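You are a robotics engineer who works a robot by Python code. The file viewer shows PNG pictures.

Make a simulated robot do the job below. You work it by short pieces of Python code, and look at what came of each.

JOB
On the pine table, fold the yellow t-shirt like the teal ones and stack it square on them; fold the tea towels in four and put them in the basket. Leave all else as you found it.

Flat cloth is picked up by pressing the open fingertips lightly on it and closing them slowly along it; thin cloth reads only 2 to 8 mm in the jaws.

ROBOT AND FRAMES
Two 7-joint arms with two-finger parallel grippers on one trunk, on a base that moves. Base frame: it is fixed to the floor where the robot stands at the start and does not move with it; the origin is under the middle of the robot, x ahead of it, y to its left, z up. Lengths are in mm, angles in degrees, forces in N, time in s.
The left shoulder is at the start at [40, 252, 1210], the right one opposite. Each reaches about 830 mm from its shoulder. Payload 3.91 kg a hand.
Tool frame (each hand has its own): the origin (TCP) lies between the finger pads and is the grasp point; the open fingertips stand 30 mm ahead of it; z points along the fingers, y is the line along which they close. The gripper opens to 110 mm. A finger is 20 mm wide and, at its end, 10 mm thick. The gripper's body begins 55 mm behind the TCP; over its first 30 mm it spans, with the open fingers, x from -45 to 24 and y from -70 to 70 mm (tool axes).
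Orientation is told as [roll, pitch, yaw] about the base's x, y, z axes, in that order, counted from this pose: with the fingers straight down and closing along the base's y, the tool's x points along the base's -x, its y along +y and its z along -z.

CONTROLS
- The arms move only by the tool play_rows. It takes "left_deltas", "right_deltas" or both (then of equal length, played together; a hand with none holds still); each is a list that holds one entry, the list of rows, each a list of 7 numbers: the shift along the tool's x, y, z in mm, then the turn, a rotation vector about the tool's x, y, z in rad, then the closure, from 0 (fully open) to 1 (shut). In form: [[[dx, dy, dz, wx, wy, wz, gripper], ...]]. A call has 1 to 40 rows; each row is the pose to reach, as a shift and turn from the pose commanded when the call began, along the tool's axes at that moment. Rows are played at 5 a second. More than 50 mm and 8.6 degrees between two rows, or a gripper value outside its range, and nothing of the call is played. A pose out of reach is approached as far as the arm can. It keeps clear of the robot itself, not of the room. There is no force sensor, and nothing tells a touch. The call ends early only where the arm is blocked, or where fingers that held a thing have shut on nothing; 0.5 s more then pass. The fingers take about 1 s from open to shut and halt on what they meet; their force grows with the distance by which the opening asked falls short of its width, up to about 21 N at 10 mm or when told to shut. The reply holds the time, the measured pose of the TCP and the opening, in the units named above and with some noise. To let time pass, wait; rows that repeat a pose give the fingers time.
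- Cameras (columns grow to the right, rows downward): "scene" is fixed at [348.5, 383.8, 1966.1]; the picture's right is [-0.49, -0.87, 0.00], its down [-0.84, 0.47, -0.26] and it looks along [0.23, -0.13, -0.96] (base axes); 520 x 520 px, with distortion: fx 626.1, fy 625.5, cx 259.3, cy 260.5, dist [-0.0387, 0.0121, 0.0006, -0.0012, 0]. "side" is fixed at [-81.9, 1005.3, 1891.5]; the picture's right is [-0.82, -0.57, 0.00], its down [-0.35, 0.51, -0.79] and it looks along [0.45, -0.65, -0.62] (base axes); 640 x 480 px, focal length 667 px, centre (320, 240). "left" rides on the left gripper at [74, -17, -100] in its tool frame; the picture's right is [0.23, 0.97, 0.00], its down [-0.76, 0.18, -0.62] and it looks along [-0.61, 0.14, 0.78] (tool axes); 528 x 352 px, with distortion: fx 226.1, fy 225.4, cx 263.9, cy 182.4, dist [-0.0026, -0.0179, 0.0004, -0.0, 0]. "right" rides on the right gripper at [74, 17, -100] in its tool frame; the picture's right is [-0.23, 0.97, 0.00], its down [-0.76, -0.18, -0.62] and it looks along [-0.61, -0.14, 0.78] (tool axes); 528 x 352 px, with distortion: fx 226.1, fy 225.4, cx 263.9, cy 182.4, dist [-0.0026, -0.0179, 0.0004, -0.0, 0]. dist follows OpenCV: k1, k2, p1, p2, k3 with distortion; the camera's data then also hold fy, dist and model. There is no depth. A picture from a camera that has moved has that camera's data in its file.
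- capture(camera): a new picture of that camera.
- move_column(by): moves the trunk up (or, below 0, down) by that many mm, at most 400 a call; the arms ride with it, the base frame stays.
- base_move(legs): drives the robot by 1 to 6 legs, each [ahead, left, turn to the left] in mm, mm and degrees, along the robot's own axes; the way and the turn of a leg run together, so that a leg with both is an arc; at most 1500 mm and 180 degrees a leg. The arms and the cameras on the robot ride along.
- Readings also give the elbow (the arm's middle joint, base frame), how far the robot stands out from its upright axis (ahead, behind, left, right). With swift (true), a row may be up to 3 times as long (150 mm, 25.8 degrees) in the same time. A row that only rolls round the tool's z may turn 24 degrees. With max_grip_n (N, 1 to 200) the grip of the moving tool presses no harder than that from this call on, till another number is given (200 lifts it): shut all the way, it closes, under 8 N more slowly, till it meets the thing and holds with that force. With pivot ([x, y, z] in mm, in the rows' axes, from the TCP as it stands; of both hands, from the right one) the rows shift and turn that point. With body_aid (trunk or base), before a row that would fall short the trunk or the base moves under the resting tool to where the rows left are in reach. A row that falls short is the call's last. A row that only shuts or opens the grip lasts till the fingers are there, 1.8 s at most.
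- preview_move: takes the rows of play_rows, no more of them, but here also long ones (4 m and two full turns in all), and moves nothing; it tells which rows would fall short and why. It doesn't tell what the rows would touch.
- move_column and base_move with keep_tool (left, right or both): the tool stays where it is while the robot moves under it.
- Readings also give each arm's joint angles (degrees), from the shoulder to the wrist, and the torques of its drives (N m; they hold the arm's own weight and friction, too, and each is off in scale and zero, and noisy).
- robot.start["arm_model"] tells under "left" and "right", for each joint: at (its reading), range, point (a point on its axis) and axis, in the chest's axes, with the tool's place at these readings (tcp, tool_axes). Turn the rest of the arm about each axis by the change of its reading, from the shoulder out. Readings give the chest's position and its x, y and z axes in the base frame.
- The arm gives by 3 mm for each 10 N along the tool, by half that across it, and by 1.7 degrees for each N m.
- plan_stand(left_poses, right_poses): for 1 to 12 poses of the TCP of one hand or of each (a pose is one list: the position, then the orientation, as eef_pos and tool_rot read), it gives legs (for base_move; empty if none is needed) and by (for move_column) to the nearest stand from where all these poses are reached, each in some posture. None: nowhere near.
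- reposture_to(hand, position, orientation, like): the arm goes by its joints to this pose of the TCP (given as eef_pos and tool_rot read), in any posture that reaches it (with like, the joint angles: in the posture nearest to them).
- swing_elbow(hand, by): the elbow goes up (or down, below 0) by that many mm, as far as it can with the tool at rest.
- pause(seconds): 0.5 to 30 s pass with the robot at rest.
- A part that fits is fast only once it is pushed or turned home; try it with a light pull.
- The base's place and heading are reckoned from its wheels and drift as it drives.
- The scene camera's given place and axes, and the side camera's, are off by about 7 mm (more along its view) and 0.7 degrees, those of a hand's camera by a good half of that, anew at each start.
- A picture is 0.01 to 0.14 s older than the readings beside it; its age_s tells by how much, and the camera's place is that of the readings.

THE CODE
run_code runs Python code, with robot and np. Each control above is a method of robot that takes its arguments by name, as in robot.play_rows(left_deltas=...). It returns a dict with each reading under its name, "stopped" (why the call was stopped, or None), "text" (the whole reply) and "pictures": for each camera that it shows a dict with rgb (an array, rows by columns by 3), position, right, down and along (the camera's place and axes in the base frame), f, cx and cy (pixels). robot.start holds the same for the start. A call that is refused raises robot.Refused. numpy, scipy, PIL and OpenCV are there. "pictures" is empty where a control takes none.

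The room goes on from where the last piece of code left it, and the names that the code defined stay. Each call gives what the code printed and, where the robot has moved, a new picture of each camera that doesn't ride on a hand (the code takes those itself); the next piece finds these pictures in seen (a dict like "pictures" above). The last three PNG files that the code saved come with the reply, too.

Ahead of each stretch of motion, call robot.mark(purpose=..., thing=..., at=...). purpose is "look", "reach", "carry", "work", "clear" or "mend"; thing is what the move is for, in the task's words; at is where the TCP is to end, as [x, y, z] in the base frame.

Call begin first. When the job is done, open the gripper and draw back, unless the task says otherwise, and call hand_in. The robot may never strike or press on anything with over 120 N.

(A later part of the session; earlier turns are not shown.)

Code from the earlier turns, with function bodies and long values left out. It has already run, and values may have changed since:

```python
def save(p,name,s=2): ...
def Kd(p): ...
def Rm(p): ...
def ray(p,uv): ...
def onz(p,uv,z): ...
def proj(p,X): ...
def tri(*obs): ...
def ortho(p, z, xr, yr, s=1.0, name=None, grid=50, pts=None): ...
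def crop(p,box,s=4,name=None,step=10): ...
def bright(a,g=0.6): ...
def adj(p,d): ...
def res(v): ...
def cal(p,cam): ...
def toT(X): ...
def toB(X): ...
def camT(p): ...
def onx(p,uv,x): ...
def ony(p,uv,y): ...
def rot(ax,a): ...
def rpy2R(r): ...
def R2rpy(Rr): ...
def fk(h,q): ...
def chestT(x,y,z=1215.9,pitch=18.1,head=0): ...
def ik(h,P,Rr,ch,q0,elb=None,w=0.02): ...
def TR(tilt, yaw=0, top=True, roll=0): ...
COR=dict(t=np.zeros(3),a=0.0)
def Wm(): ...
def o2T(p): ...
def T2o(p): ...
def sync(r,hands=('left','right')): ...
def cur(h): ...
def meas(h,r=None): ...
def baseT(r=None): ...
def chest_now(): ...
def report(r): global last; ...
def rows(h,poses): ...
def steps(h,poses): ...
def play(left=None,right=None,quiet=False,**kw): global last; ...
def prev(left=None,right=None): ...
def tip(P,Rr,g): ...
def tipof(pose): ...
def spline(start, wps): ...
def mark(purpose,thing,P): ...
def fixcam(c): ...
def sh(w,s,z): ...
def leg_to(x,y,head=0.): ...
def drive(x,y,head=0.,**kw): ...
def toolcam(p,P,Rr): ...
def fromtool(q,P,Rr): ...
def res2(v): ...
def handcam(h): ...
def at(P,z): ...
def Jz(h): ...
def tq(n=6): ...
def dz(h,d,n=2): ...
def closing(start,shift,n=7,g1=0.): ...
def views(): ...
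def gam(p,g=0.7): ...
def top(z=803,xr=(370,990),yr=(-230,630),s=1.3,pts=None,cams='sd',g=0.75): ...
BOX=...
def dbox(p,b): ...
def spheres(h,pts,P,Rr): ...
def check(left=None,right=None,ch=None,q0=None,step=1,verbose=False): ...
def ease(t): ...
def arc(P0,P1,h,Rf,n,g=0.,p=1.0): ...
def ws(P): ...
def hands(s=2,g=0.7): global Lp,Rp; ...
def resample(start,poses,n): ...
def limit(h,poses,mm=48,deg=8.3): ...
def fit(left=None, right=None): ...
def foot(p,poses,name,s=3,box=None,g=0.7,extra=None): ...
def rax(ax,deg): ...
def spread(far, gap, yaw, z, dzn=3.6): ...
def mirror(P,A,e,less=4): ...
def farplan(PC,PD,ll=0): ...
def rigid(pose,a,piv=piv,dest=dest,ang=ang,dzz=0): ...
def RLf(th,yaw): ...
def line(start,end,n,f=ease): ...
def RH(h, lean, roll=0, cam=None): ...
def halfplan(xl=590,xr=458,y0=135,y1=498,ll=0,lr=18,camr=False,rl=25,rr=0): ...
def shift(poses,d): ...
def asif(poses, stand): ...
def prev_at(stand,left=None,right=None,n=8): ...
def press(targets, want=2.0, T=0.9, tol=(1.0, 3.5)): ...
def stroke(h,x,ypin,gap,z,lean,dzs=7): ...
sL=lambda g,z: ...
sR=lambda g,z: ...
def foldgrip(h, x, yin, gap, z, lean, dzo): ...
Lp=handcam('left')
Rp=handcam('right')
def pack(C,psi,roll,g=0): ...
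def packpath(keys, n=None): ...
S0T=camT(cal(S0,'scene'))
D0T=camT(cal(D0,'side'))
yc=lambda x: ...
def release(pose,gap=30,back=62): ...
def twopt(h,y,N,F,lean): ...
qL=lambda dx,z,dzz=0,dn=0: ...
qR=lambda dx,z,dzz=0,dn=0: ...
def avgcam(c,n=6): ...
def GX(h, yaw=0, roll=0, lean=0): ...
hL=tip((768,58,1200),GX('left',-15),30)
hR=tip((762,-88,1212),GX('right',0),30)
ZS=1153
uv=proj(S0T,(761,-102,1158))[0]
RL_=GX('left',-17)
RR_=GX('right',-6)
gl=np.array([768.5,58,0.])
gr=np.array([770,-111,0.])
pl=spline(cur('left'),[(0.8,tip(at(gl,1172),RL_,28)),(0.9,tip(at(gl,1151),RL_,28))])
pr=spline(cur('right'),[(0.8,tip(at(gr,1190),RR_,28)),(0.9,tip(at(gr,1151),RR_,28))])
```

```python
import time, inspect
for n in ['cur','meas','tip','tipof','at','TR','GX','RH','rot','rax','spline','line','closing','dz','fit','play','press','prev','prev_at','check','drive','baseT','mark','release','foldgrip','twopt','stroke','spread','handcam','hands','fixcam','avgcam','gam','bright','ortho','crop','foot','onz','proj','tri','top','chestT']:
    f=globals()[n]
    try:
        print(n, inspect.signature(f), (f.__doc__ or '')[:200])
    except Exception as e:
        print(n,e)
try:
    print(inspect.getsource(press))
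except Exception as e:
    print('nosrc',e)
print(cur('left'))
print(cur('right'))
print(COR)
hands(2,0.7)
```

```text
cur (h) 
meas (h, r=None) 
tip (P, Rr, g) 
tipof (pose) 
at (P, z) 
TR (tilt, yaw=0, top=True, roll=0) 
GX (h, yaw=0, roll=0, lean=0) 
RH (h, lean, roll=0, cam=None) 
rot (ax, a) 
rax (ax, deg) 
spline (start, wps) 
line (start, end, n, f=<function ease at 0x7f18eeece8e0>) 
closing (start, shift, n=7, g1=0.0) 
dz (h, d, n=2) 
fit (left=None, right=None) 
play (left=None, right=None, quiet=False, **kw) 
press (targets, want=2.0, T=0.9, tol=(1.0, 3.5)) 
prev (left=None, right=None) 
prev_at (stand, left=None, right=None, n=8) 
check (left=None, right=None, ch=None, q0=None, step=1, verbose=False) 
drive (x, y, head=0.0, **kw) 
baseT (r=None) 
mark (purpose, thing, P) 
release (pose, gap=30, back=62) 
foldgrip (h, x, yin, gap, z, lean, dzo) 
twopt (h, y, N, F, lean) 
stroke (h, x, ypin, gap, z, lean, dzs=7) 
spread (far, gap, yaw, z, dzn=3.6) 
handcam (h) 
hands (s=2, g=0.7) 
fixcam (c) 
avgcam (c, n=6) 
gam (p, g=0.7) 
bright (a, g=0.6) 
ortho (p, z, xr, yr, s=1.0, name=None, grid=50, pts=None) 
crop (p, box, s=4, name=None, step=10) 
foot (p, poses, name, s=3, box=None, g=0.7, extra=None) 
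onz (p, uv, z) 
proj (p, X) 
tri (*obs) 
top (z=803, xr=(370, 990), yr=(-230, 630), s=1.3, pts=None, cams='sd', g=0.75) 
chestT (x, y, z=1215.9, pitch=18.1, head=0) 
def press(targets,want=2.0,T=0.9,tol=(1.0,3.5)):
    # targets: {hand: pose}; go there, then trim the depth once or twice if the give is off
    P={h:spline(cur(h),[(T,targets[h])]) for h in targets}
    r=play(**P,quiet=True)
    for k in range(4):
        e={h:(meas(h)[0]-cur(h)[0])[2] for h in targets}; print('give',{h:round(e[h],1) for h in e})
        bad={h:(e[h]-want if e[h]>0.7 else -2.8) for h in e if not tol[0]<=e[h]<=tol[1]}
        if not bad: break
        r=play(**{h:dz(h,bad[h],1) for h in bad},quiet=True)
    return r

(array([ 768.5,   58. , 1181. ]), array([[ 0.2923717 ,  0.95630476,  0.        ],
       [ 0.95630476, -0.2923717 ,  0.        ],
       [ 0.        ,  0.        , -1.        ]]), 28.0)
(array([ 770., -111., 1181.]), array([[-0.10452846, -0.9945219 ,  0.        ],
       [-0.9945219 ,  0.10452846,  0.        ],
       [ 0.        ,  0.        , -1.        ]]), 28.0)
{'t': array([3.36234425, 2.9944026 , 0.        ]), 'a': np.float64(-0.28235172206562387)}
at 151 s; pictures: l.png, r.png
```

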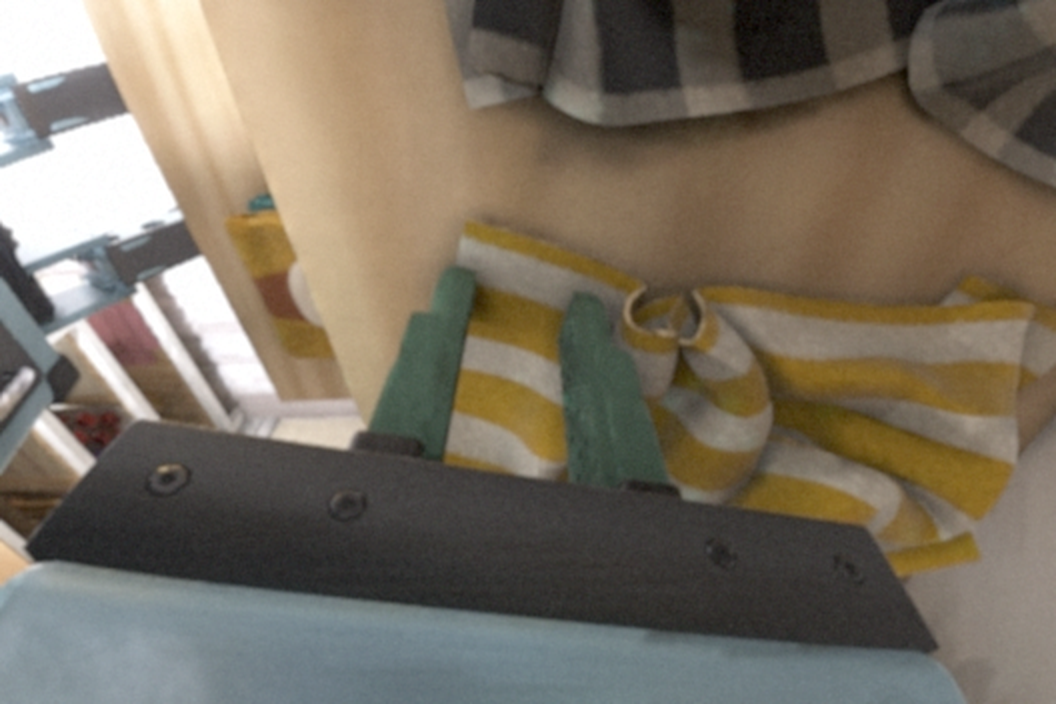

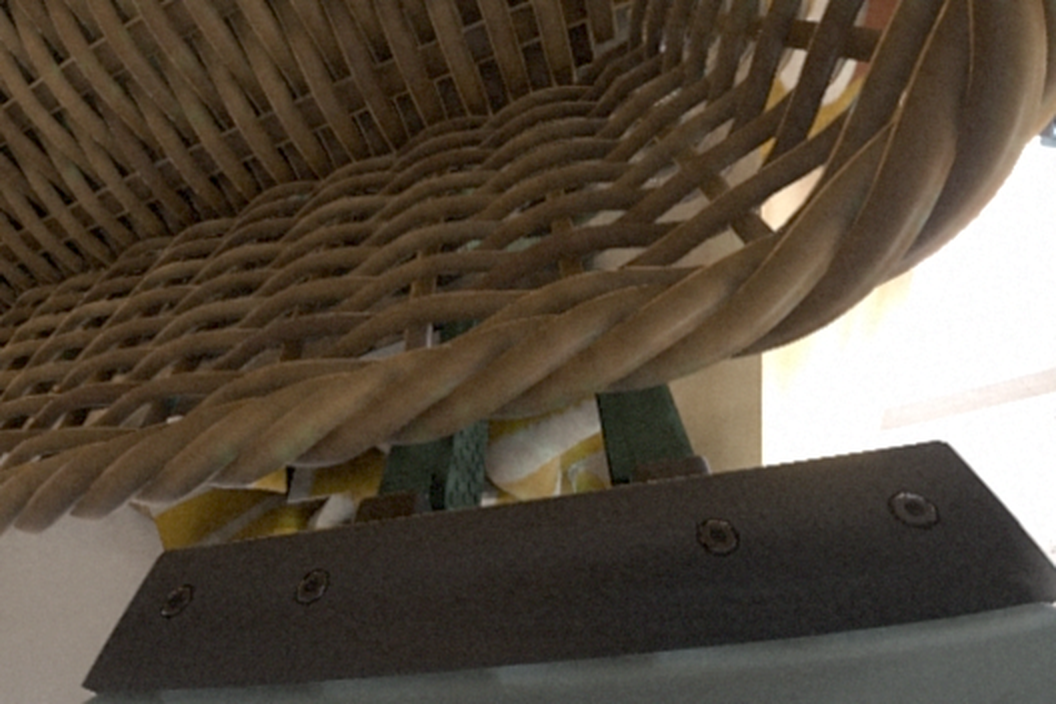

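```python
print(BOX)
S=fixcam('scene'); D=fixcam('side')
save(gam(S,0.75),'s.png',2); save(gam(D,0.75),'d.png',2)
ortho(gam(S0T,0.7),1152,(680,1000),(-500,800),1.3,'shelf0.png')
```

```text
{'shelf': ((699, -482, 1130), (990, 787, 1155)), 'upper': ((699, -482, 1563), (990, 787, 1586)), 'wall': ((982, -1200, 0), (1100, 1500, 2500)), 'table': ((386, -296, 770), (980, 603, 800)), 'basket': ((700, -470, 1150), (975, -148, 1246))}
at 151 s; pictures: s.png, d.png, shelf0.png
```

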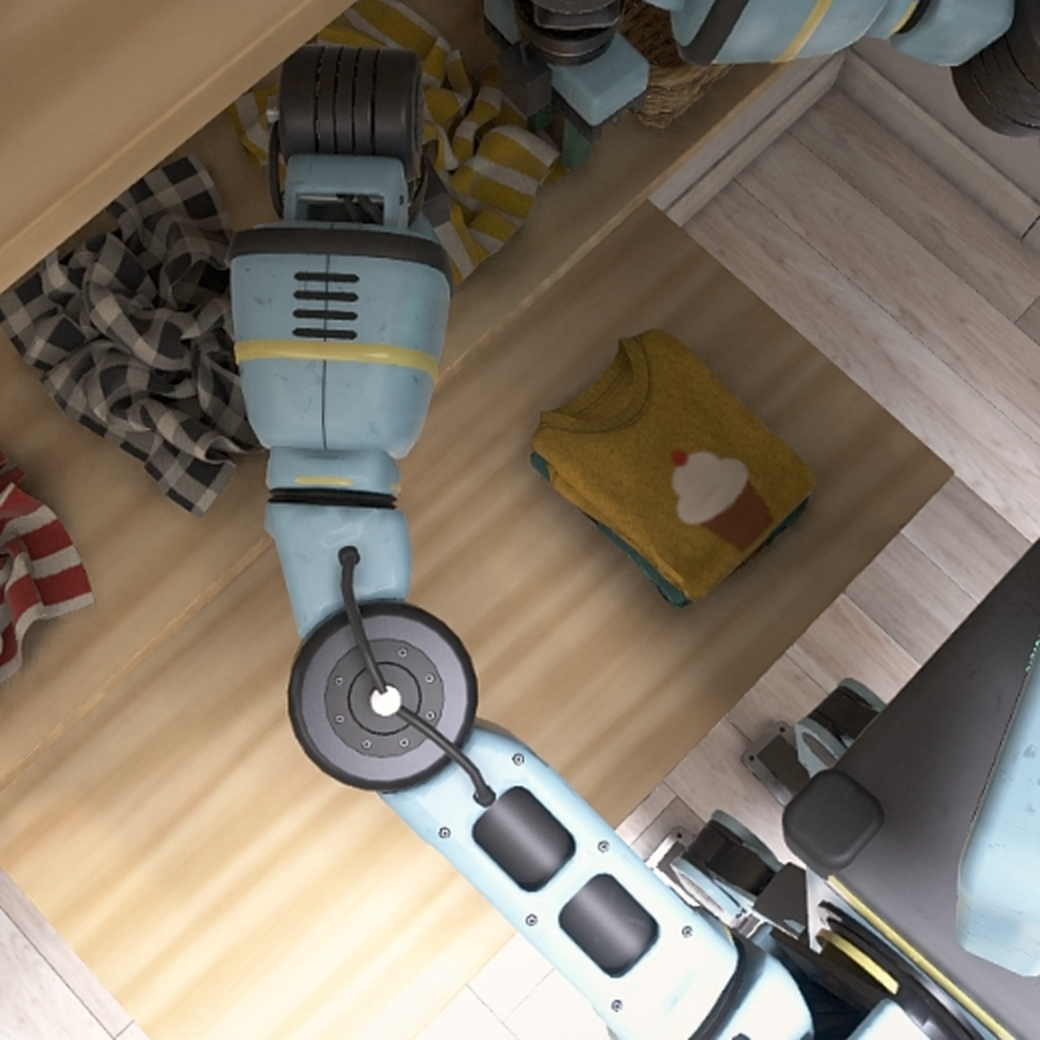

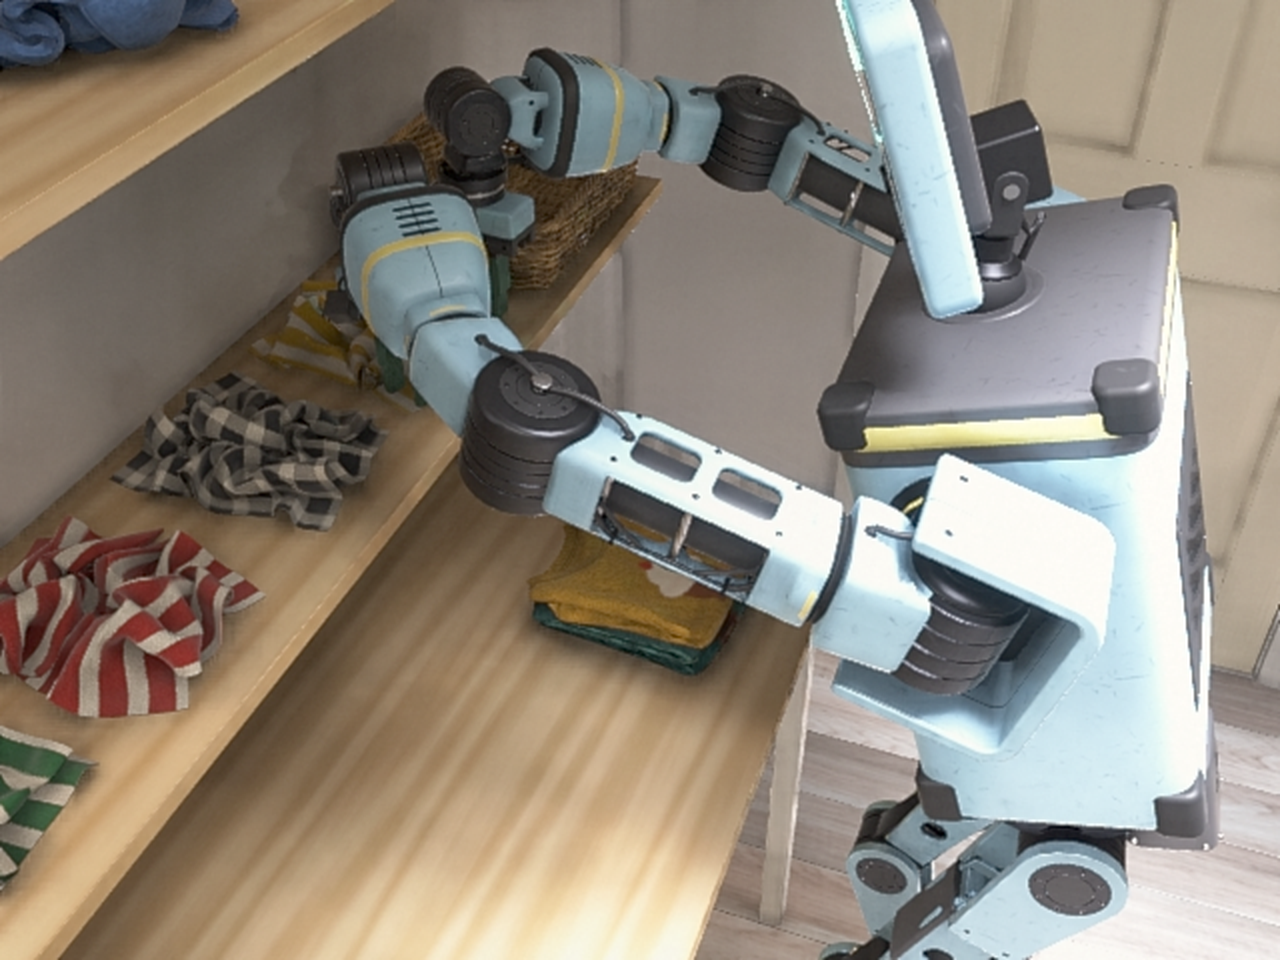

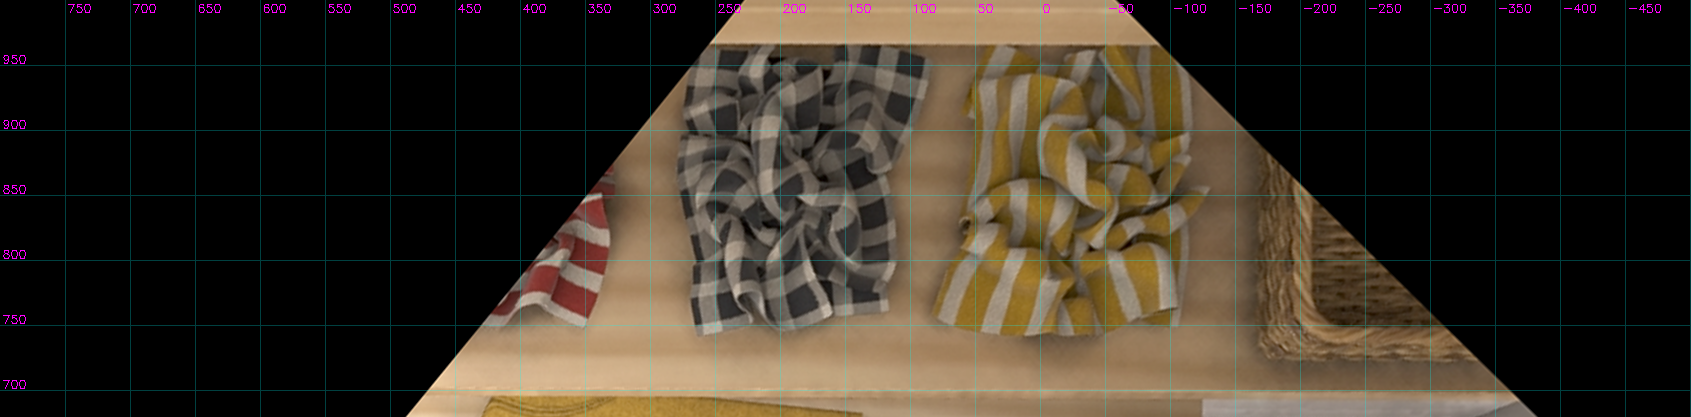

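```python
L0=cur('left'); R0_=cur('right')
inL=L0[1][:,1]*np.sign(L0[1][0,1]); inR=R0_[1][:,1]*np.sign(R0_[1][0,1]); print(inL,inR)
tl=at(tipof(L0)+inL*4,1147.5)
foot(Lp,[meas('left'),tip(tl,L0[1],28)],'l.png',s=6,box=(190,90,350,220))
foot(S,[meas('right')],'s.png',s=8,box=(230,20,330,110))
print(meas('left'),meas('right'))
```

```text
[ 0.95630476 -0.2923717   0.        ] [ 0.9945219  -0.10452846 -0.        ]
(array([ 768.55673099,   57.21801822, 1181.1       ]), array([[ 2.88735150e-01,  9.57408781e-01, -6.63113812e-04],
       [ 9.57402647e-01, -2.88730637e-01,  3.84591489e-03],
       [ 3.49065142e-03, -1.74531773e-03, -9.99992385e-01]]), 29.2) (array([ 769.77792921, -111.26565658, 1180.9       ]), array([[-0.10422213, -0.99455405,  0.        ],
       [-0.99455405,  0.10422213,  0.        ],
       [ 0.        ,  0.        , -1.        ]]), 28.6)
at 151 s; pictures: l.png, s.png
```

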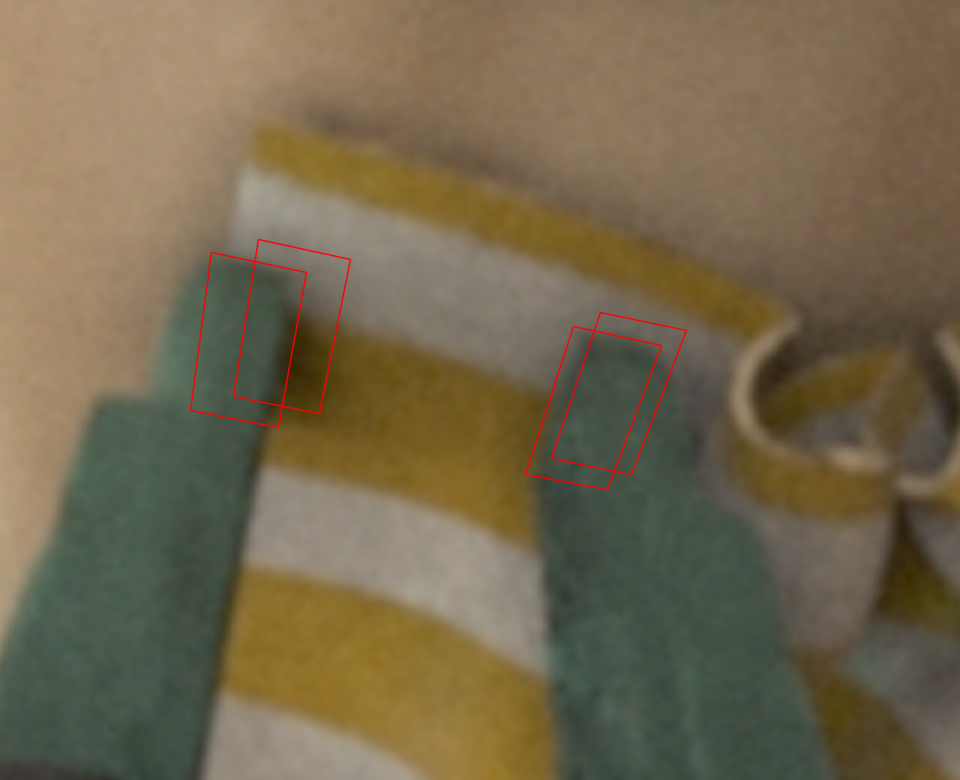

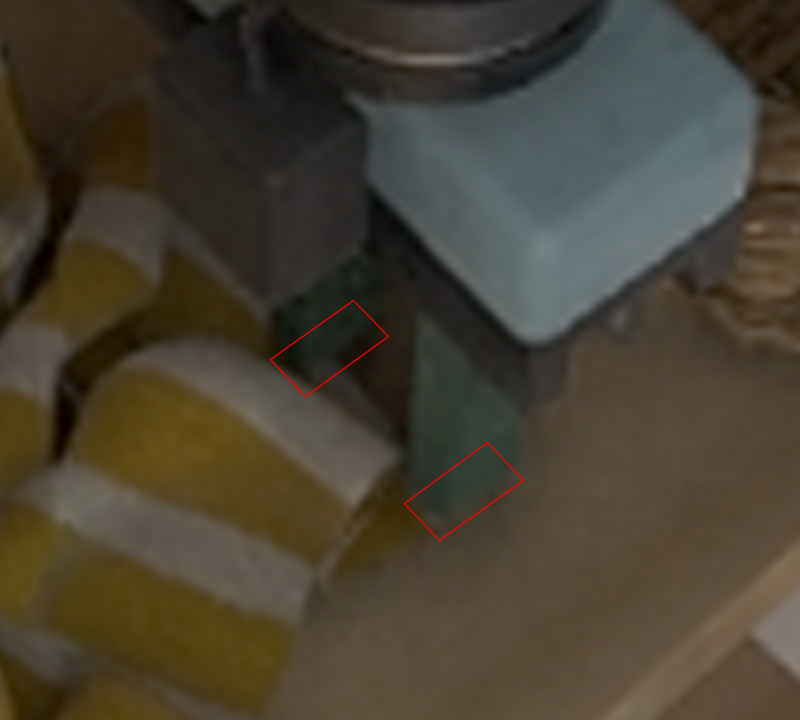

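```python
tl=at(tipof(L0)+inL*2.5,1146.3); tr=at(tipof(R0_),1146.0)
mark('reach','tea towel (yellow stripes)',tl+[0,0,30])
r=press({'left':tip(tl,L0[1],28),'right':tip(tr,R0_[1],28)},T=0.6)
print(tipof(meas('left')),tipof(meas('right')))
hands(2,0.7); S=fixcam('scene'); foot(S,[meas('right')],'s.png',s=8,box=(230,20,330,110))
```

```text
give {'left': np.float64(3.5), 'right': np.float64(2.8)}
[ 770.1833629    56.50295547 1149.80082246] [ 769.258892   -111.39961028 1148.800594  ]
at 152 s; pictures: scene, side, l.png, r.png, s.png
```

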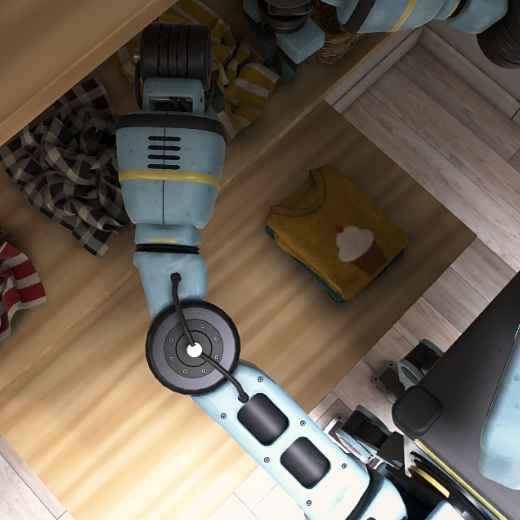

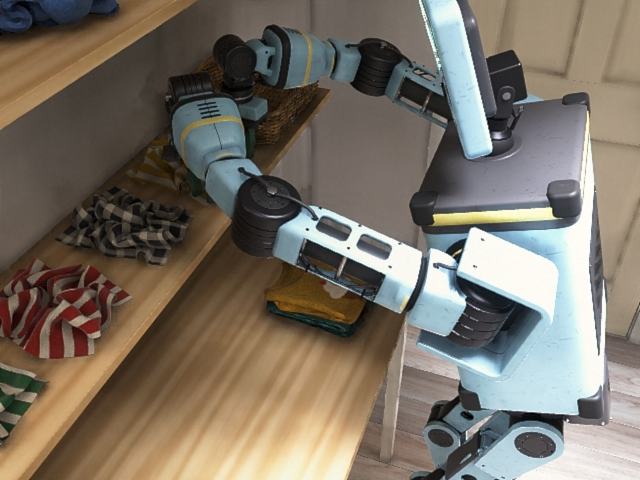

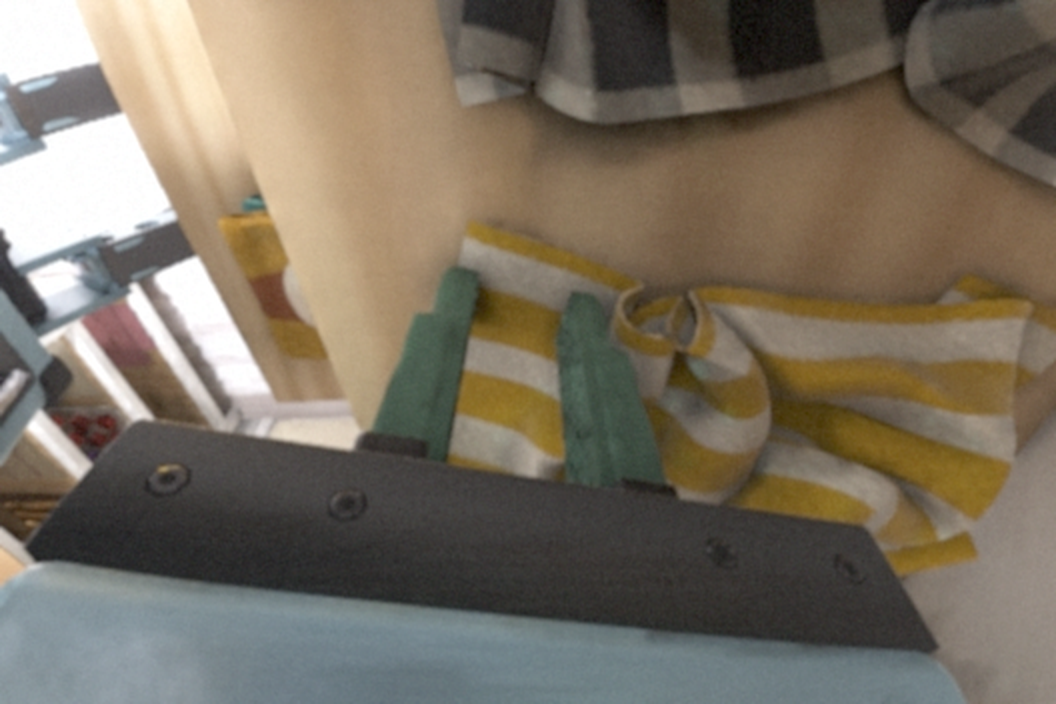

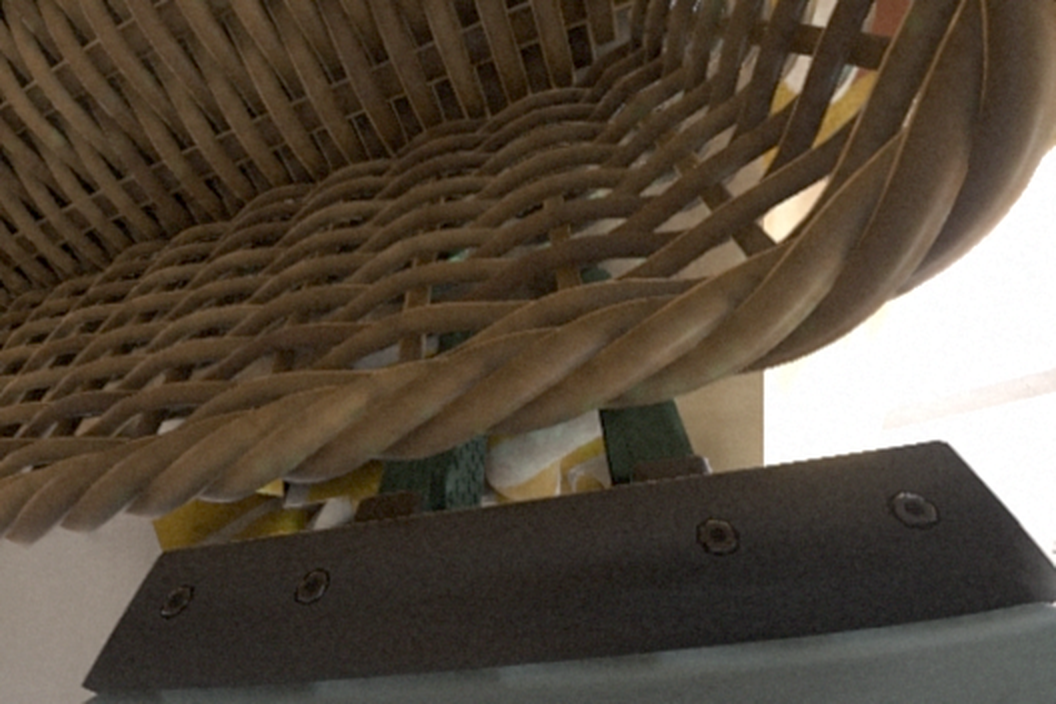

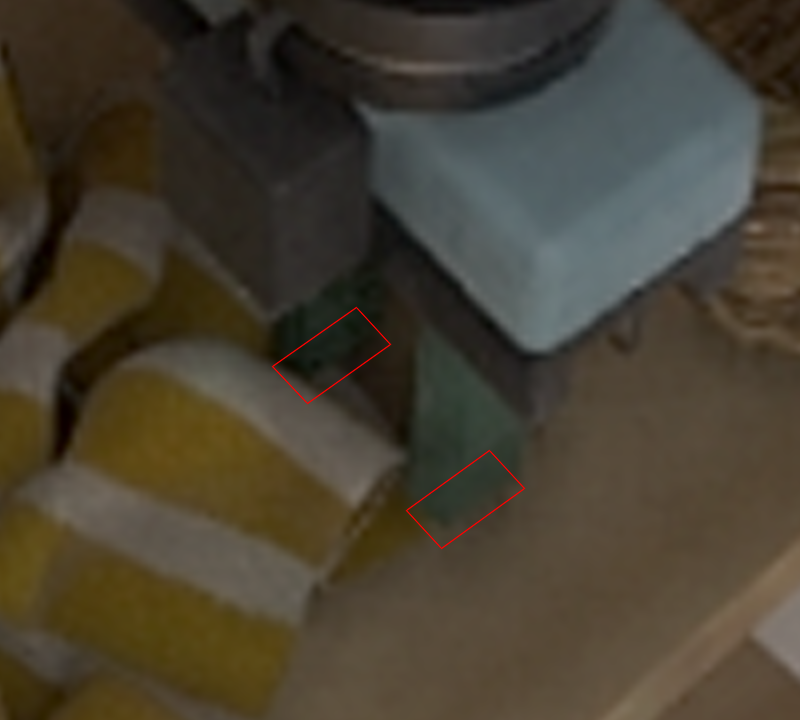

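```python
L0=cur('left')
mark('work','tea towel (yellow stripes)',[770,120,1235])
c=closing(L0,inL*11+np.array([0,0,1.0]),6)
r=play(left=c+[c[-1]])
L1=cur('left'); t1=tipof(L1); print(t1)
pl=spline(L1,[(0.6,tip(t1+[0,8,28],L1[1],0)),(1.0,tip((775,118,1200),GX('left',-6),0))])
r=play(**fit(left=pl))
hands(2,0.7); S=fixcam('scene'); foot(S,[meas('right')],'s.png',s=5,box=(150,0,340,170))
```

```text
t 153.2 stopped None base [182.2  -8.   -0.3] chest z 1216.1
  left tip [ 779.8   54.  1149.7] err [-1.7 -0.1  2.4] ang 0.3 gap 1.7 elb [ 547.  243. 1296.] q [ 123    5  -87   48   98 -103  -62] tq [17.65, 0.86, 3.63, -0.29, -0.18, 0.28, 0.11]
  right tip [ 769.2 -111.4 1148.8] err [-0.9 -0.5  2.8] ang 0.3 gap 28.6 elb [ 540. -308. 1303.] q [ 124   14  -90   59  102 -101  -38] tq [16.28, 1.0, 6.2, -0.07, 0.0, -0.49, -0.3]
[ 781.41011421   54.05298199 1147.3       ]
t 155.8 stopped None base [182.2  -8.   -0.3] chest z 1216.2
  left tip [ 775.4  116.7 1199.5] err [ 0.4 -1.3 -0.5] ang 0.1 gap 1.7 elb [ 537.  285. 1322.] q [ 127   12  -87   51  100 -108  -55] tq [19.9, 0.36, 4.74, -0.85, -0.14, 0.04, 0.1]
  right tip [ 769.4 -111.4 1148.8] err [-0.7 -0.5  2.8] ang 0.3 gap 28.6 elb [ 540. -308. 1303.] q [ 124   14  -90   59  102 -101  -38] tq [16.53, 0.87, 6.11, -0.31, -0.14, -0.4, -0.29]
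at 156 s; pictures: scene, side, l.png, r.png, s.png
```

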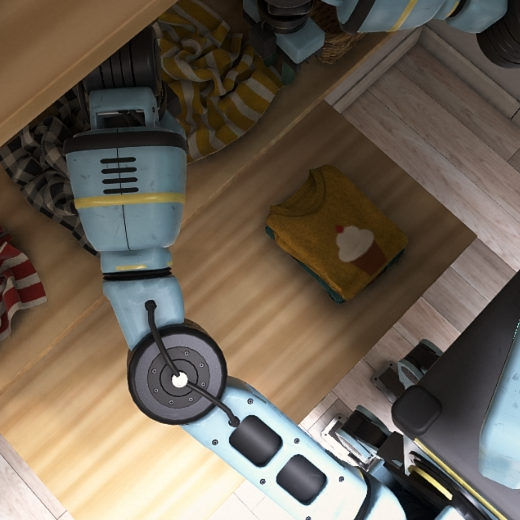

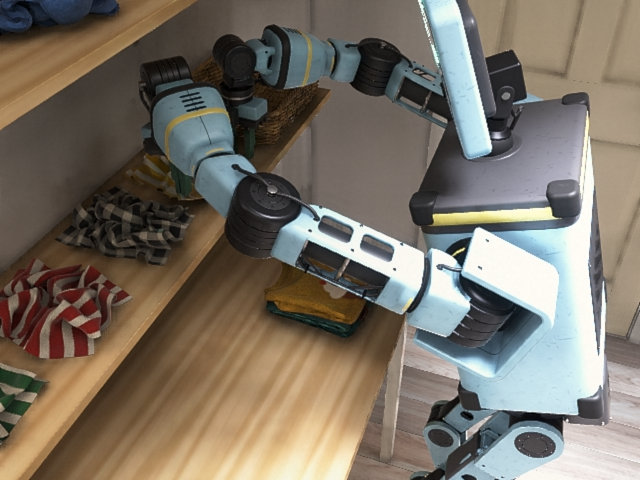

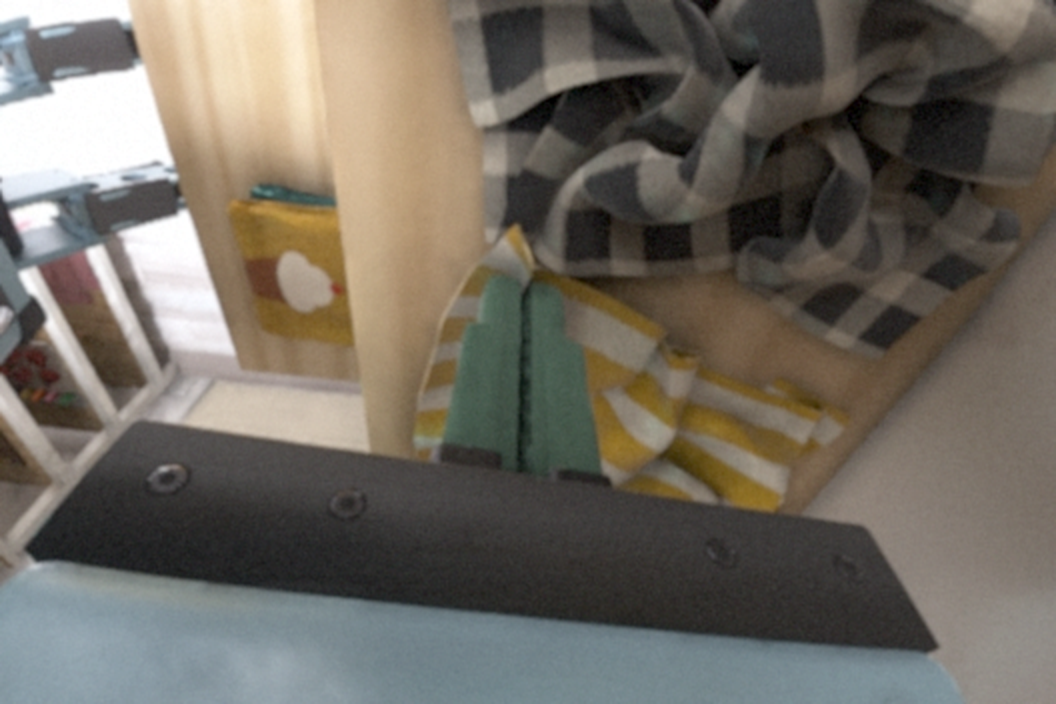

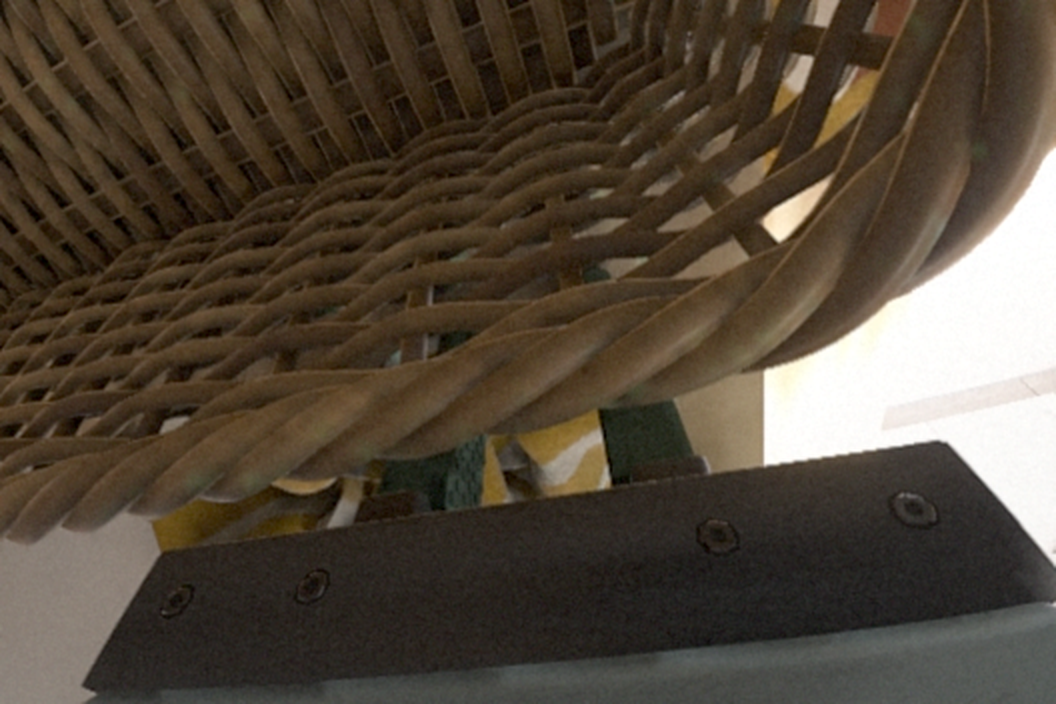

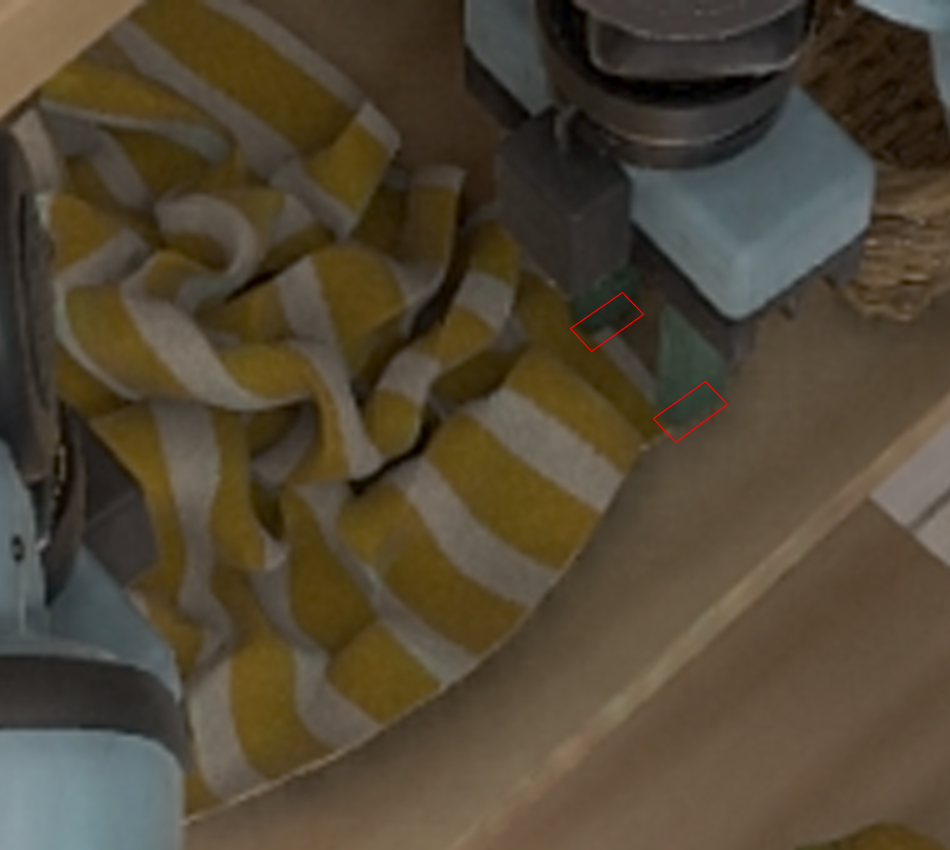

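```python
L1=cur('left')
mark('work','tea towel (yellow stripes)',[768,150,1236])
pl=spline(L1,[(0.8,tip((768,150,1206),GX('left',-3),0))])
r=play(**fit(left=pl))
S=avgcam('scene'); foot(S,[meas('right')],'s.png',s=5,box=(150,0,340,190))
ortho(gam(S,0.65),1152,(700,880),(-150,120),5,'o.png',grid=10)
```

```text
t 157.3 stopped None base [182.2  -8.   -0.3] chest z 1216.3
  left tip [ 767.7  149.  1206. ] err [-0.3 -1.1  0. ] ang 0.2 gap 1.7 elb [ 528.  317. 1328.] q [ 129   18  -89   56  103 -107  -52] tq [19.14, -0.12, 5.58, -0.94, -0.15, 0.08, 0.16]
  right tip [ 769.3 -111.3 1148.8] err [-0.8 -0.4  2.8] ang 0.3 gap 28.6 elb [ 540. -308. 1303.] q [ 124   14  -90   59  102 -101  -38] tq [16.53, 1.05, 6.03, -0.19, -0.13, -0.37, -0.29]
at 157 s; pictures: scene, side, s.png, o.png
```

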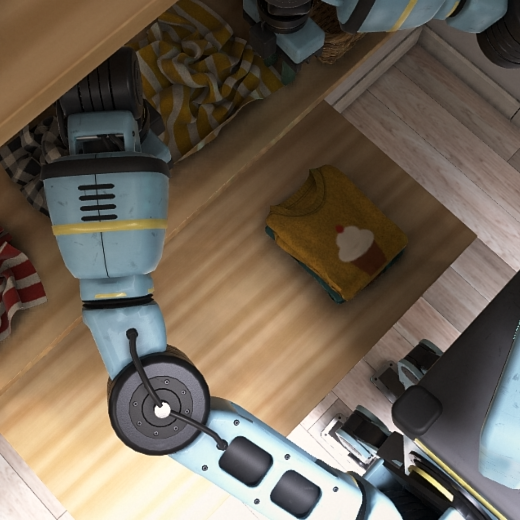

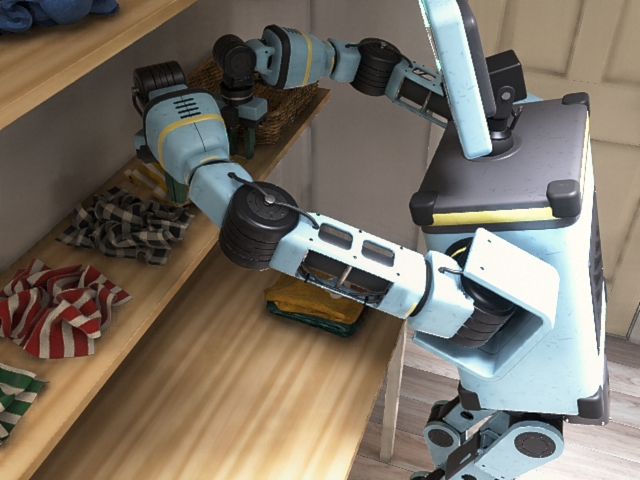

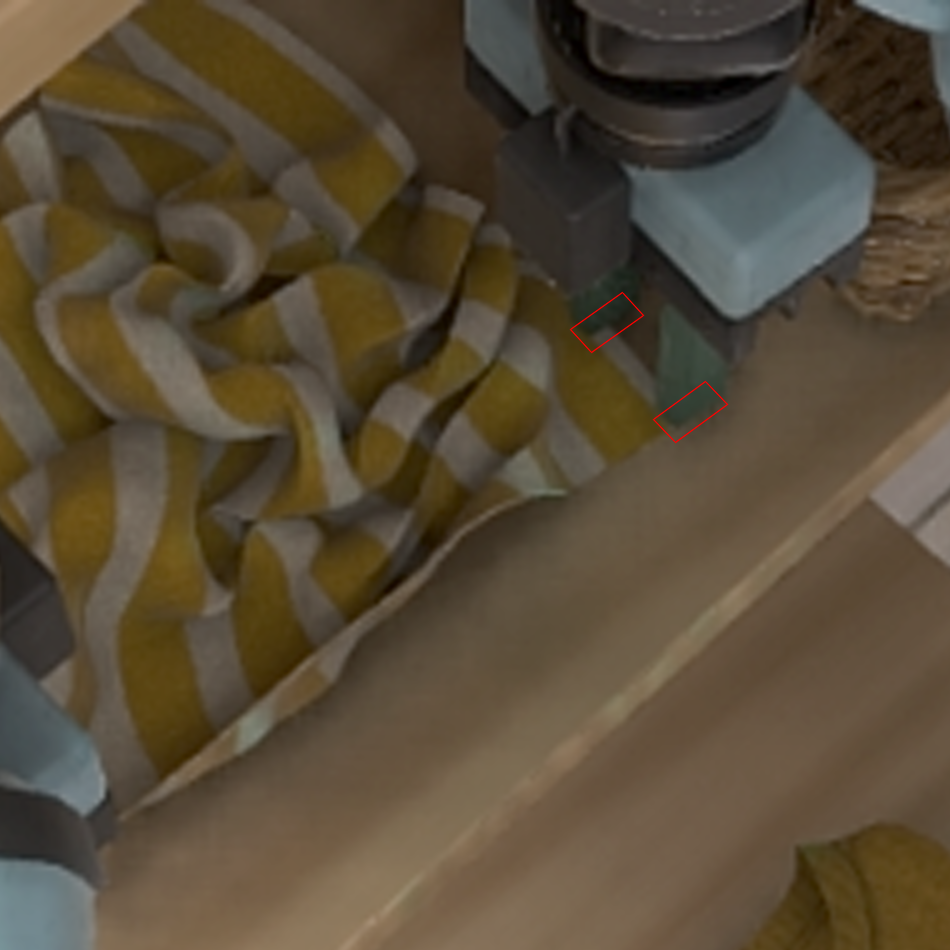

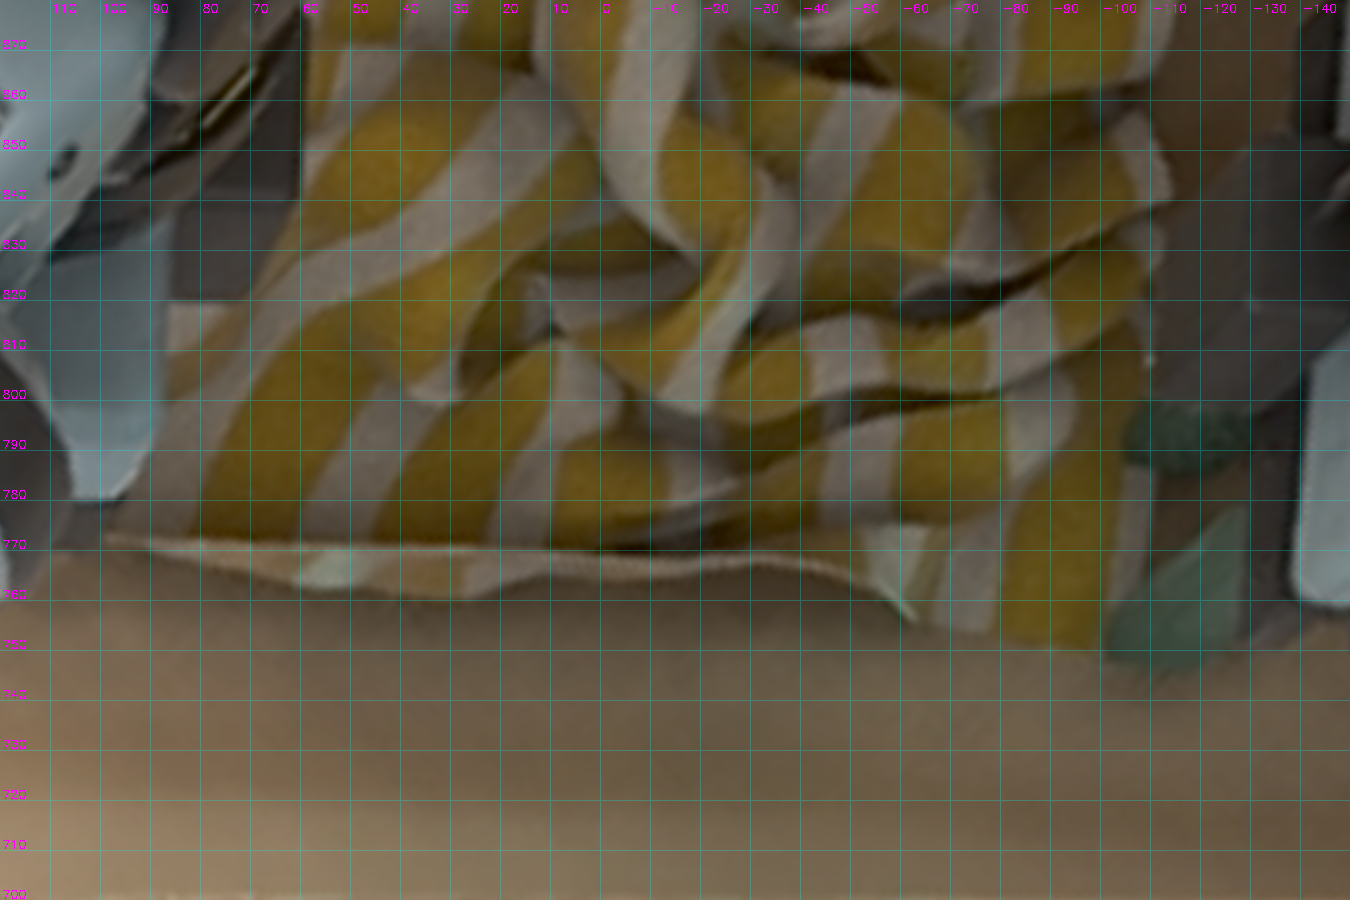

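```python
R1=cur('right'); t0=tipof(R1)
tr=np.array([771.0,-95.0,1146.5])
mark('reach','tea towel (yellow stripes)',tr+[0,0,30])
pr=[tip(at(t0,1154),R1[1],28),tip((770.3,-104,1156),R1[1],28),tip((771,-95,1154),R1[1],28),tip(tr,R1[1],28)]
r=play(right=pr)
S=avgcam('scene'); foot(S,[meas('right')],'s.png',s=8,box=(220,20,330,120)); Rp=handcam('right'); save(gam(Rp,0.7),'r.png',2)
```

```text
t 158.6 stopped None base [182.2  -8.   -0.3] chest z 1216.5
  left tip [ 767.8  148.6 1205.9] err [-0.2 -1.4 -0.1] ang 0.2 gap 1.7 elb [ 528.  317. 1328.] q [ 129   18  -89   56  103 -107  -52] tq [19.18, 0.3, 5.19, -0.99, -0.08, 0.07, 0.12]
  right tip [ 770.5  -95.  1149.4] err [-0.6 -0.   2.9] ang 0.2 gap 28.6 elb [ 542. -293. 1302.] q [ 124   11  -90   56  101 -101  -38] tq [15.96, 1.01, 6.25, 0.0, 0.09, -0.38, -0.31]
at 159 s; pictures: scene, side, s.png, r.png
```

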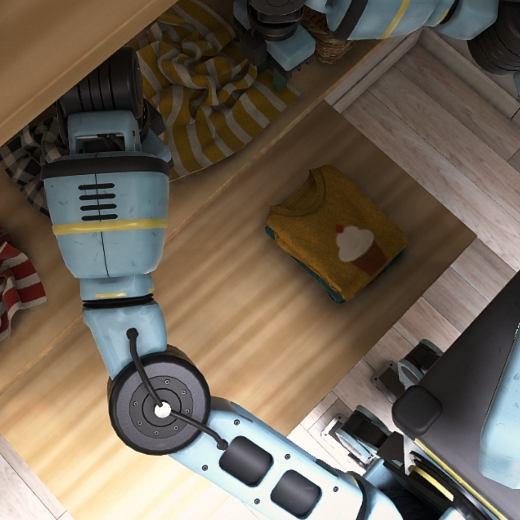

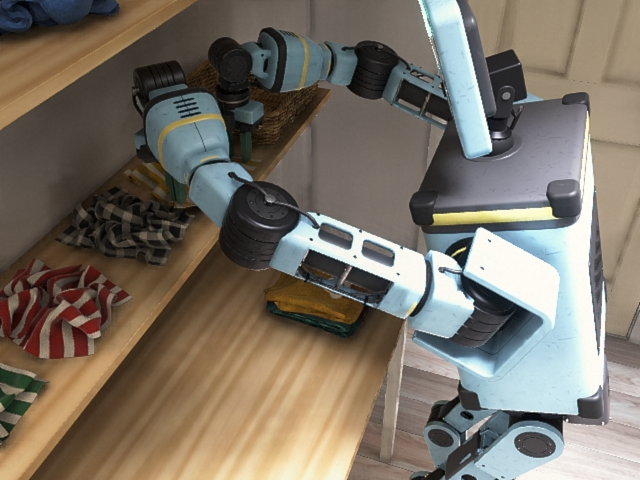

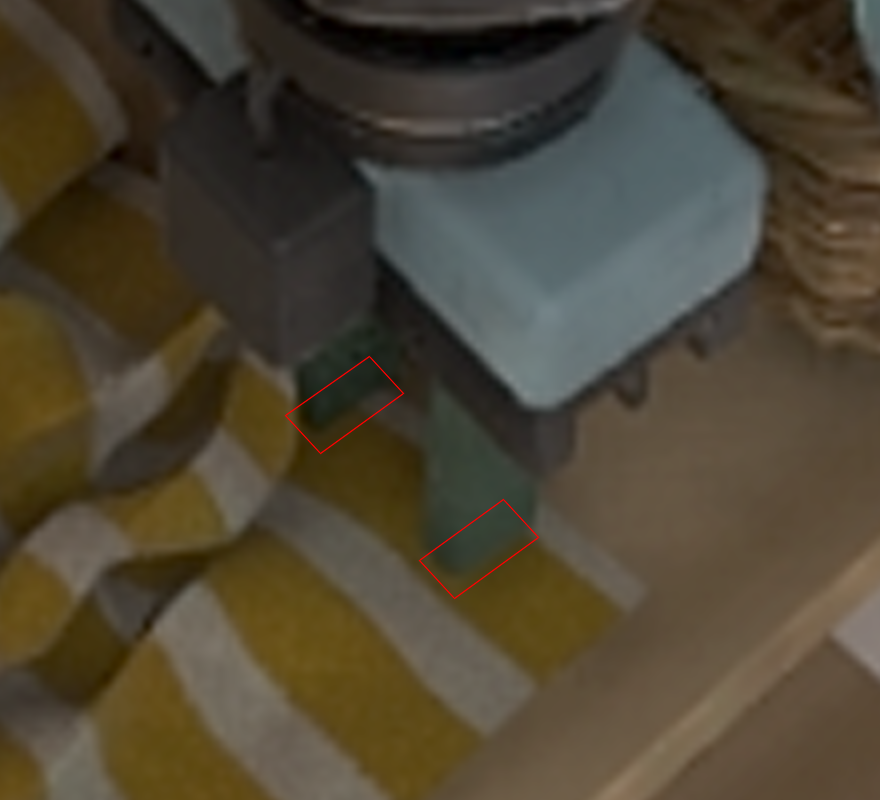

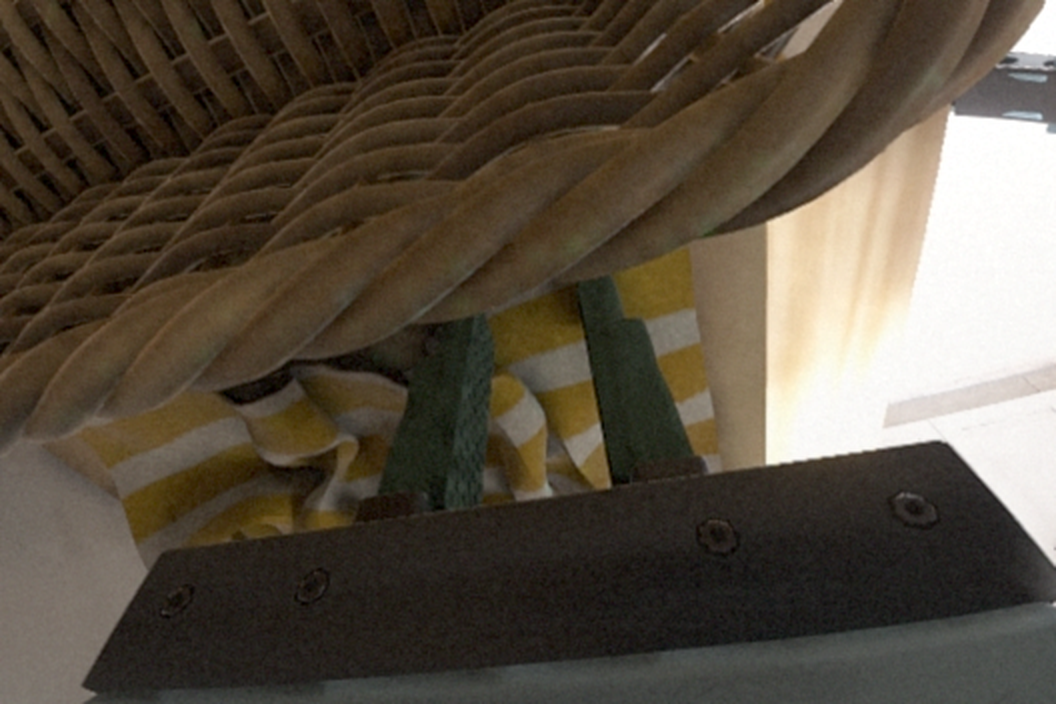

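```python
ortho(gam(S,0.65),1152,(690,860),(-150,120),5,'o.png',grid=10)
for uv in [(690,250),(697,330),(710,395)]: print(onz(Rp,np.array(uv)/2,1152.5))
```

```text
[ 720.78038572 -101.58697752 1152.5       ]
[ 721.68014945  -72.53423036 1152.5       ]
[ 720.05038507  -41.62910276 1152.5       ]
at 159 s; pictures: o.png
```

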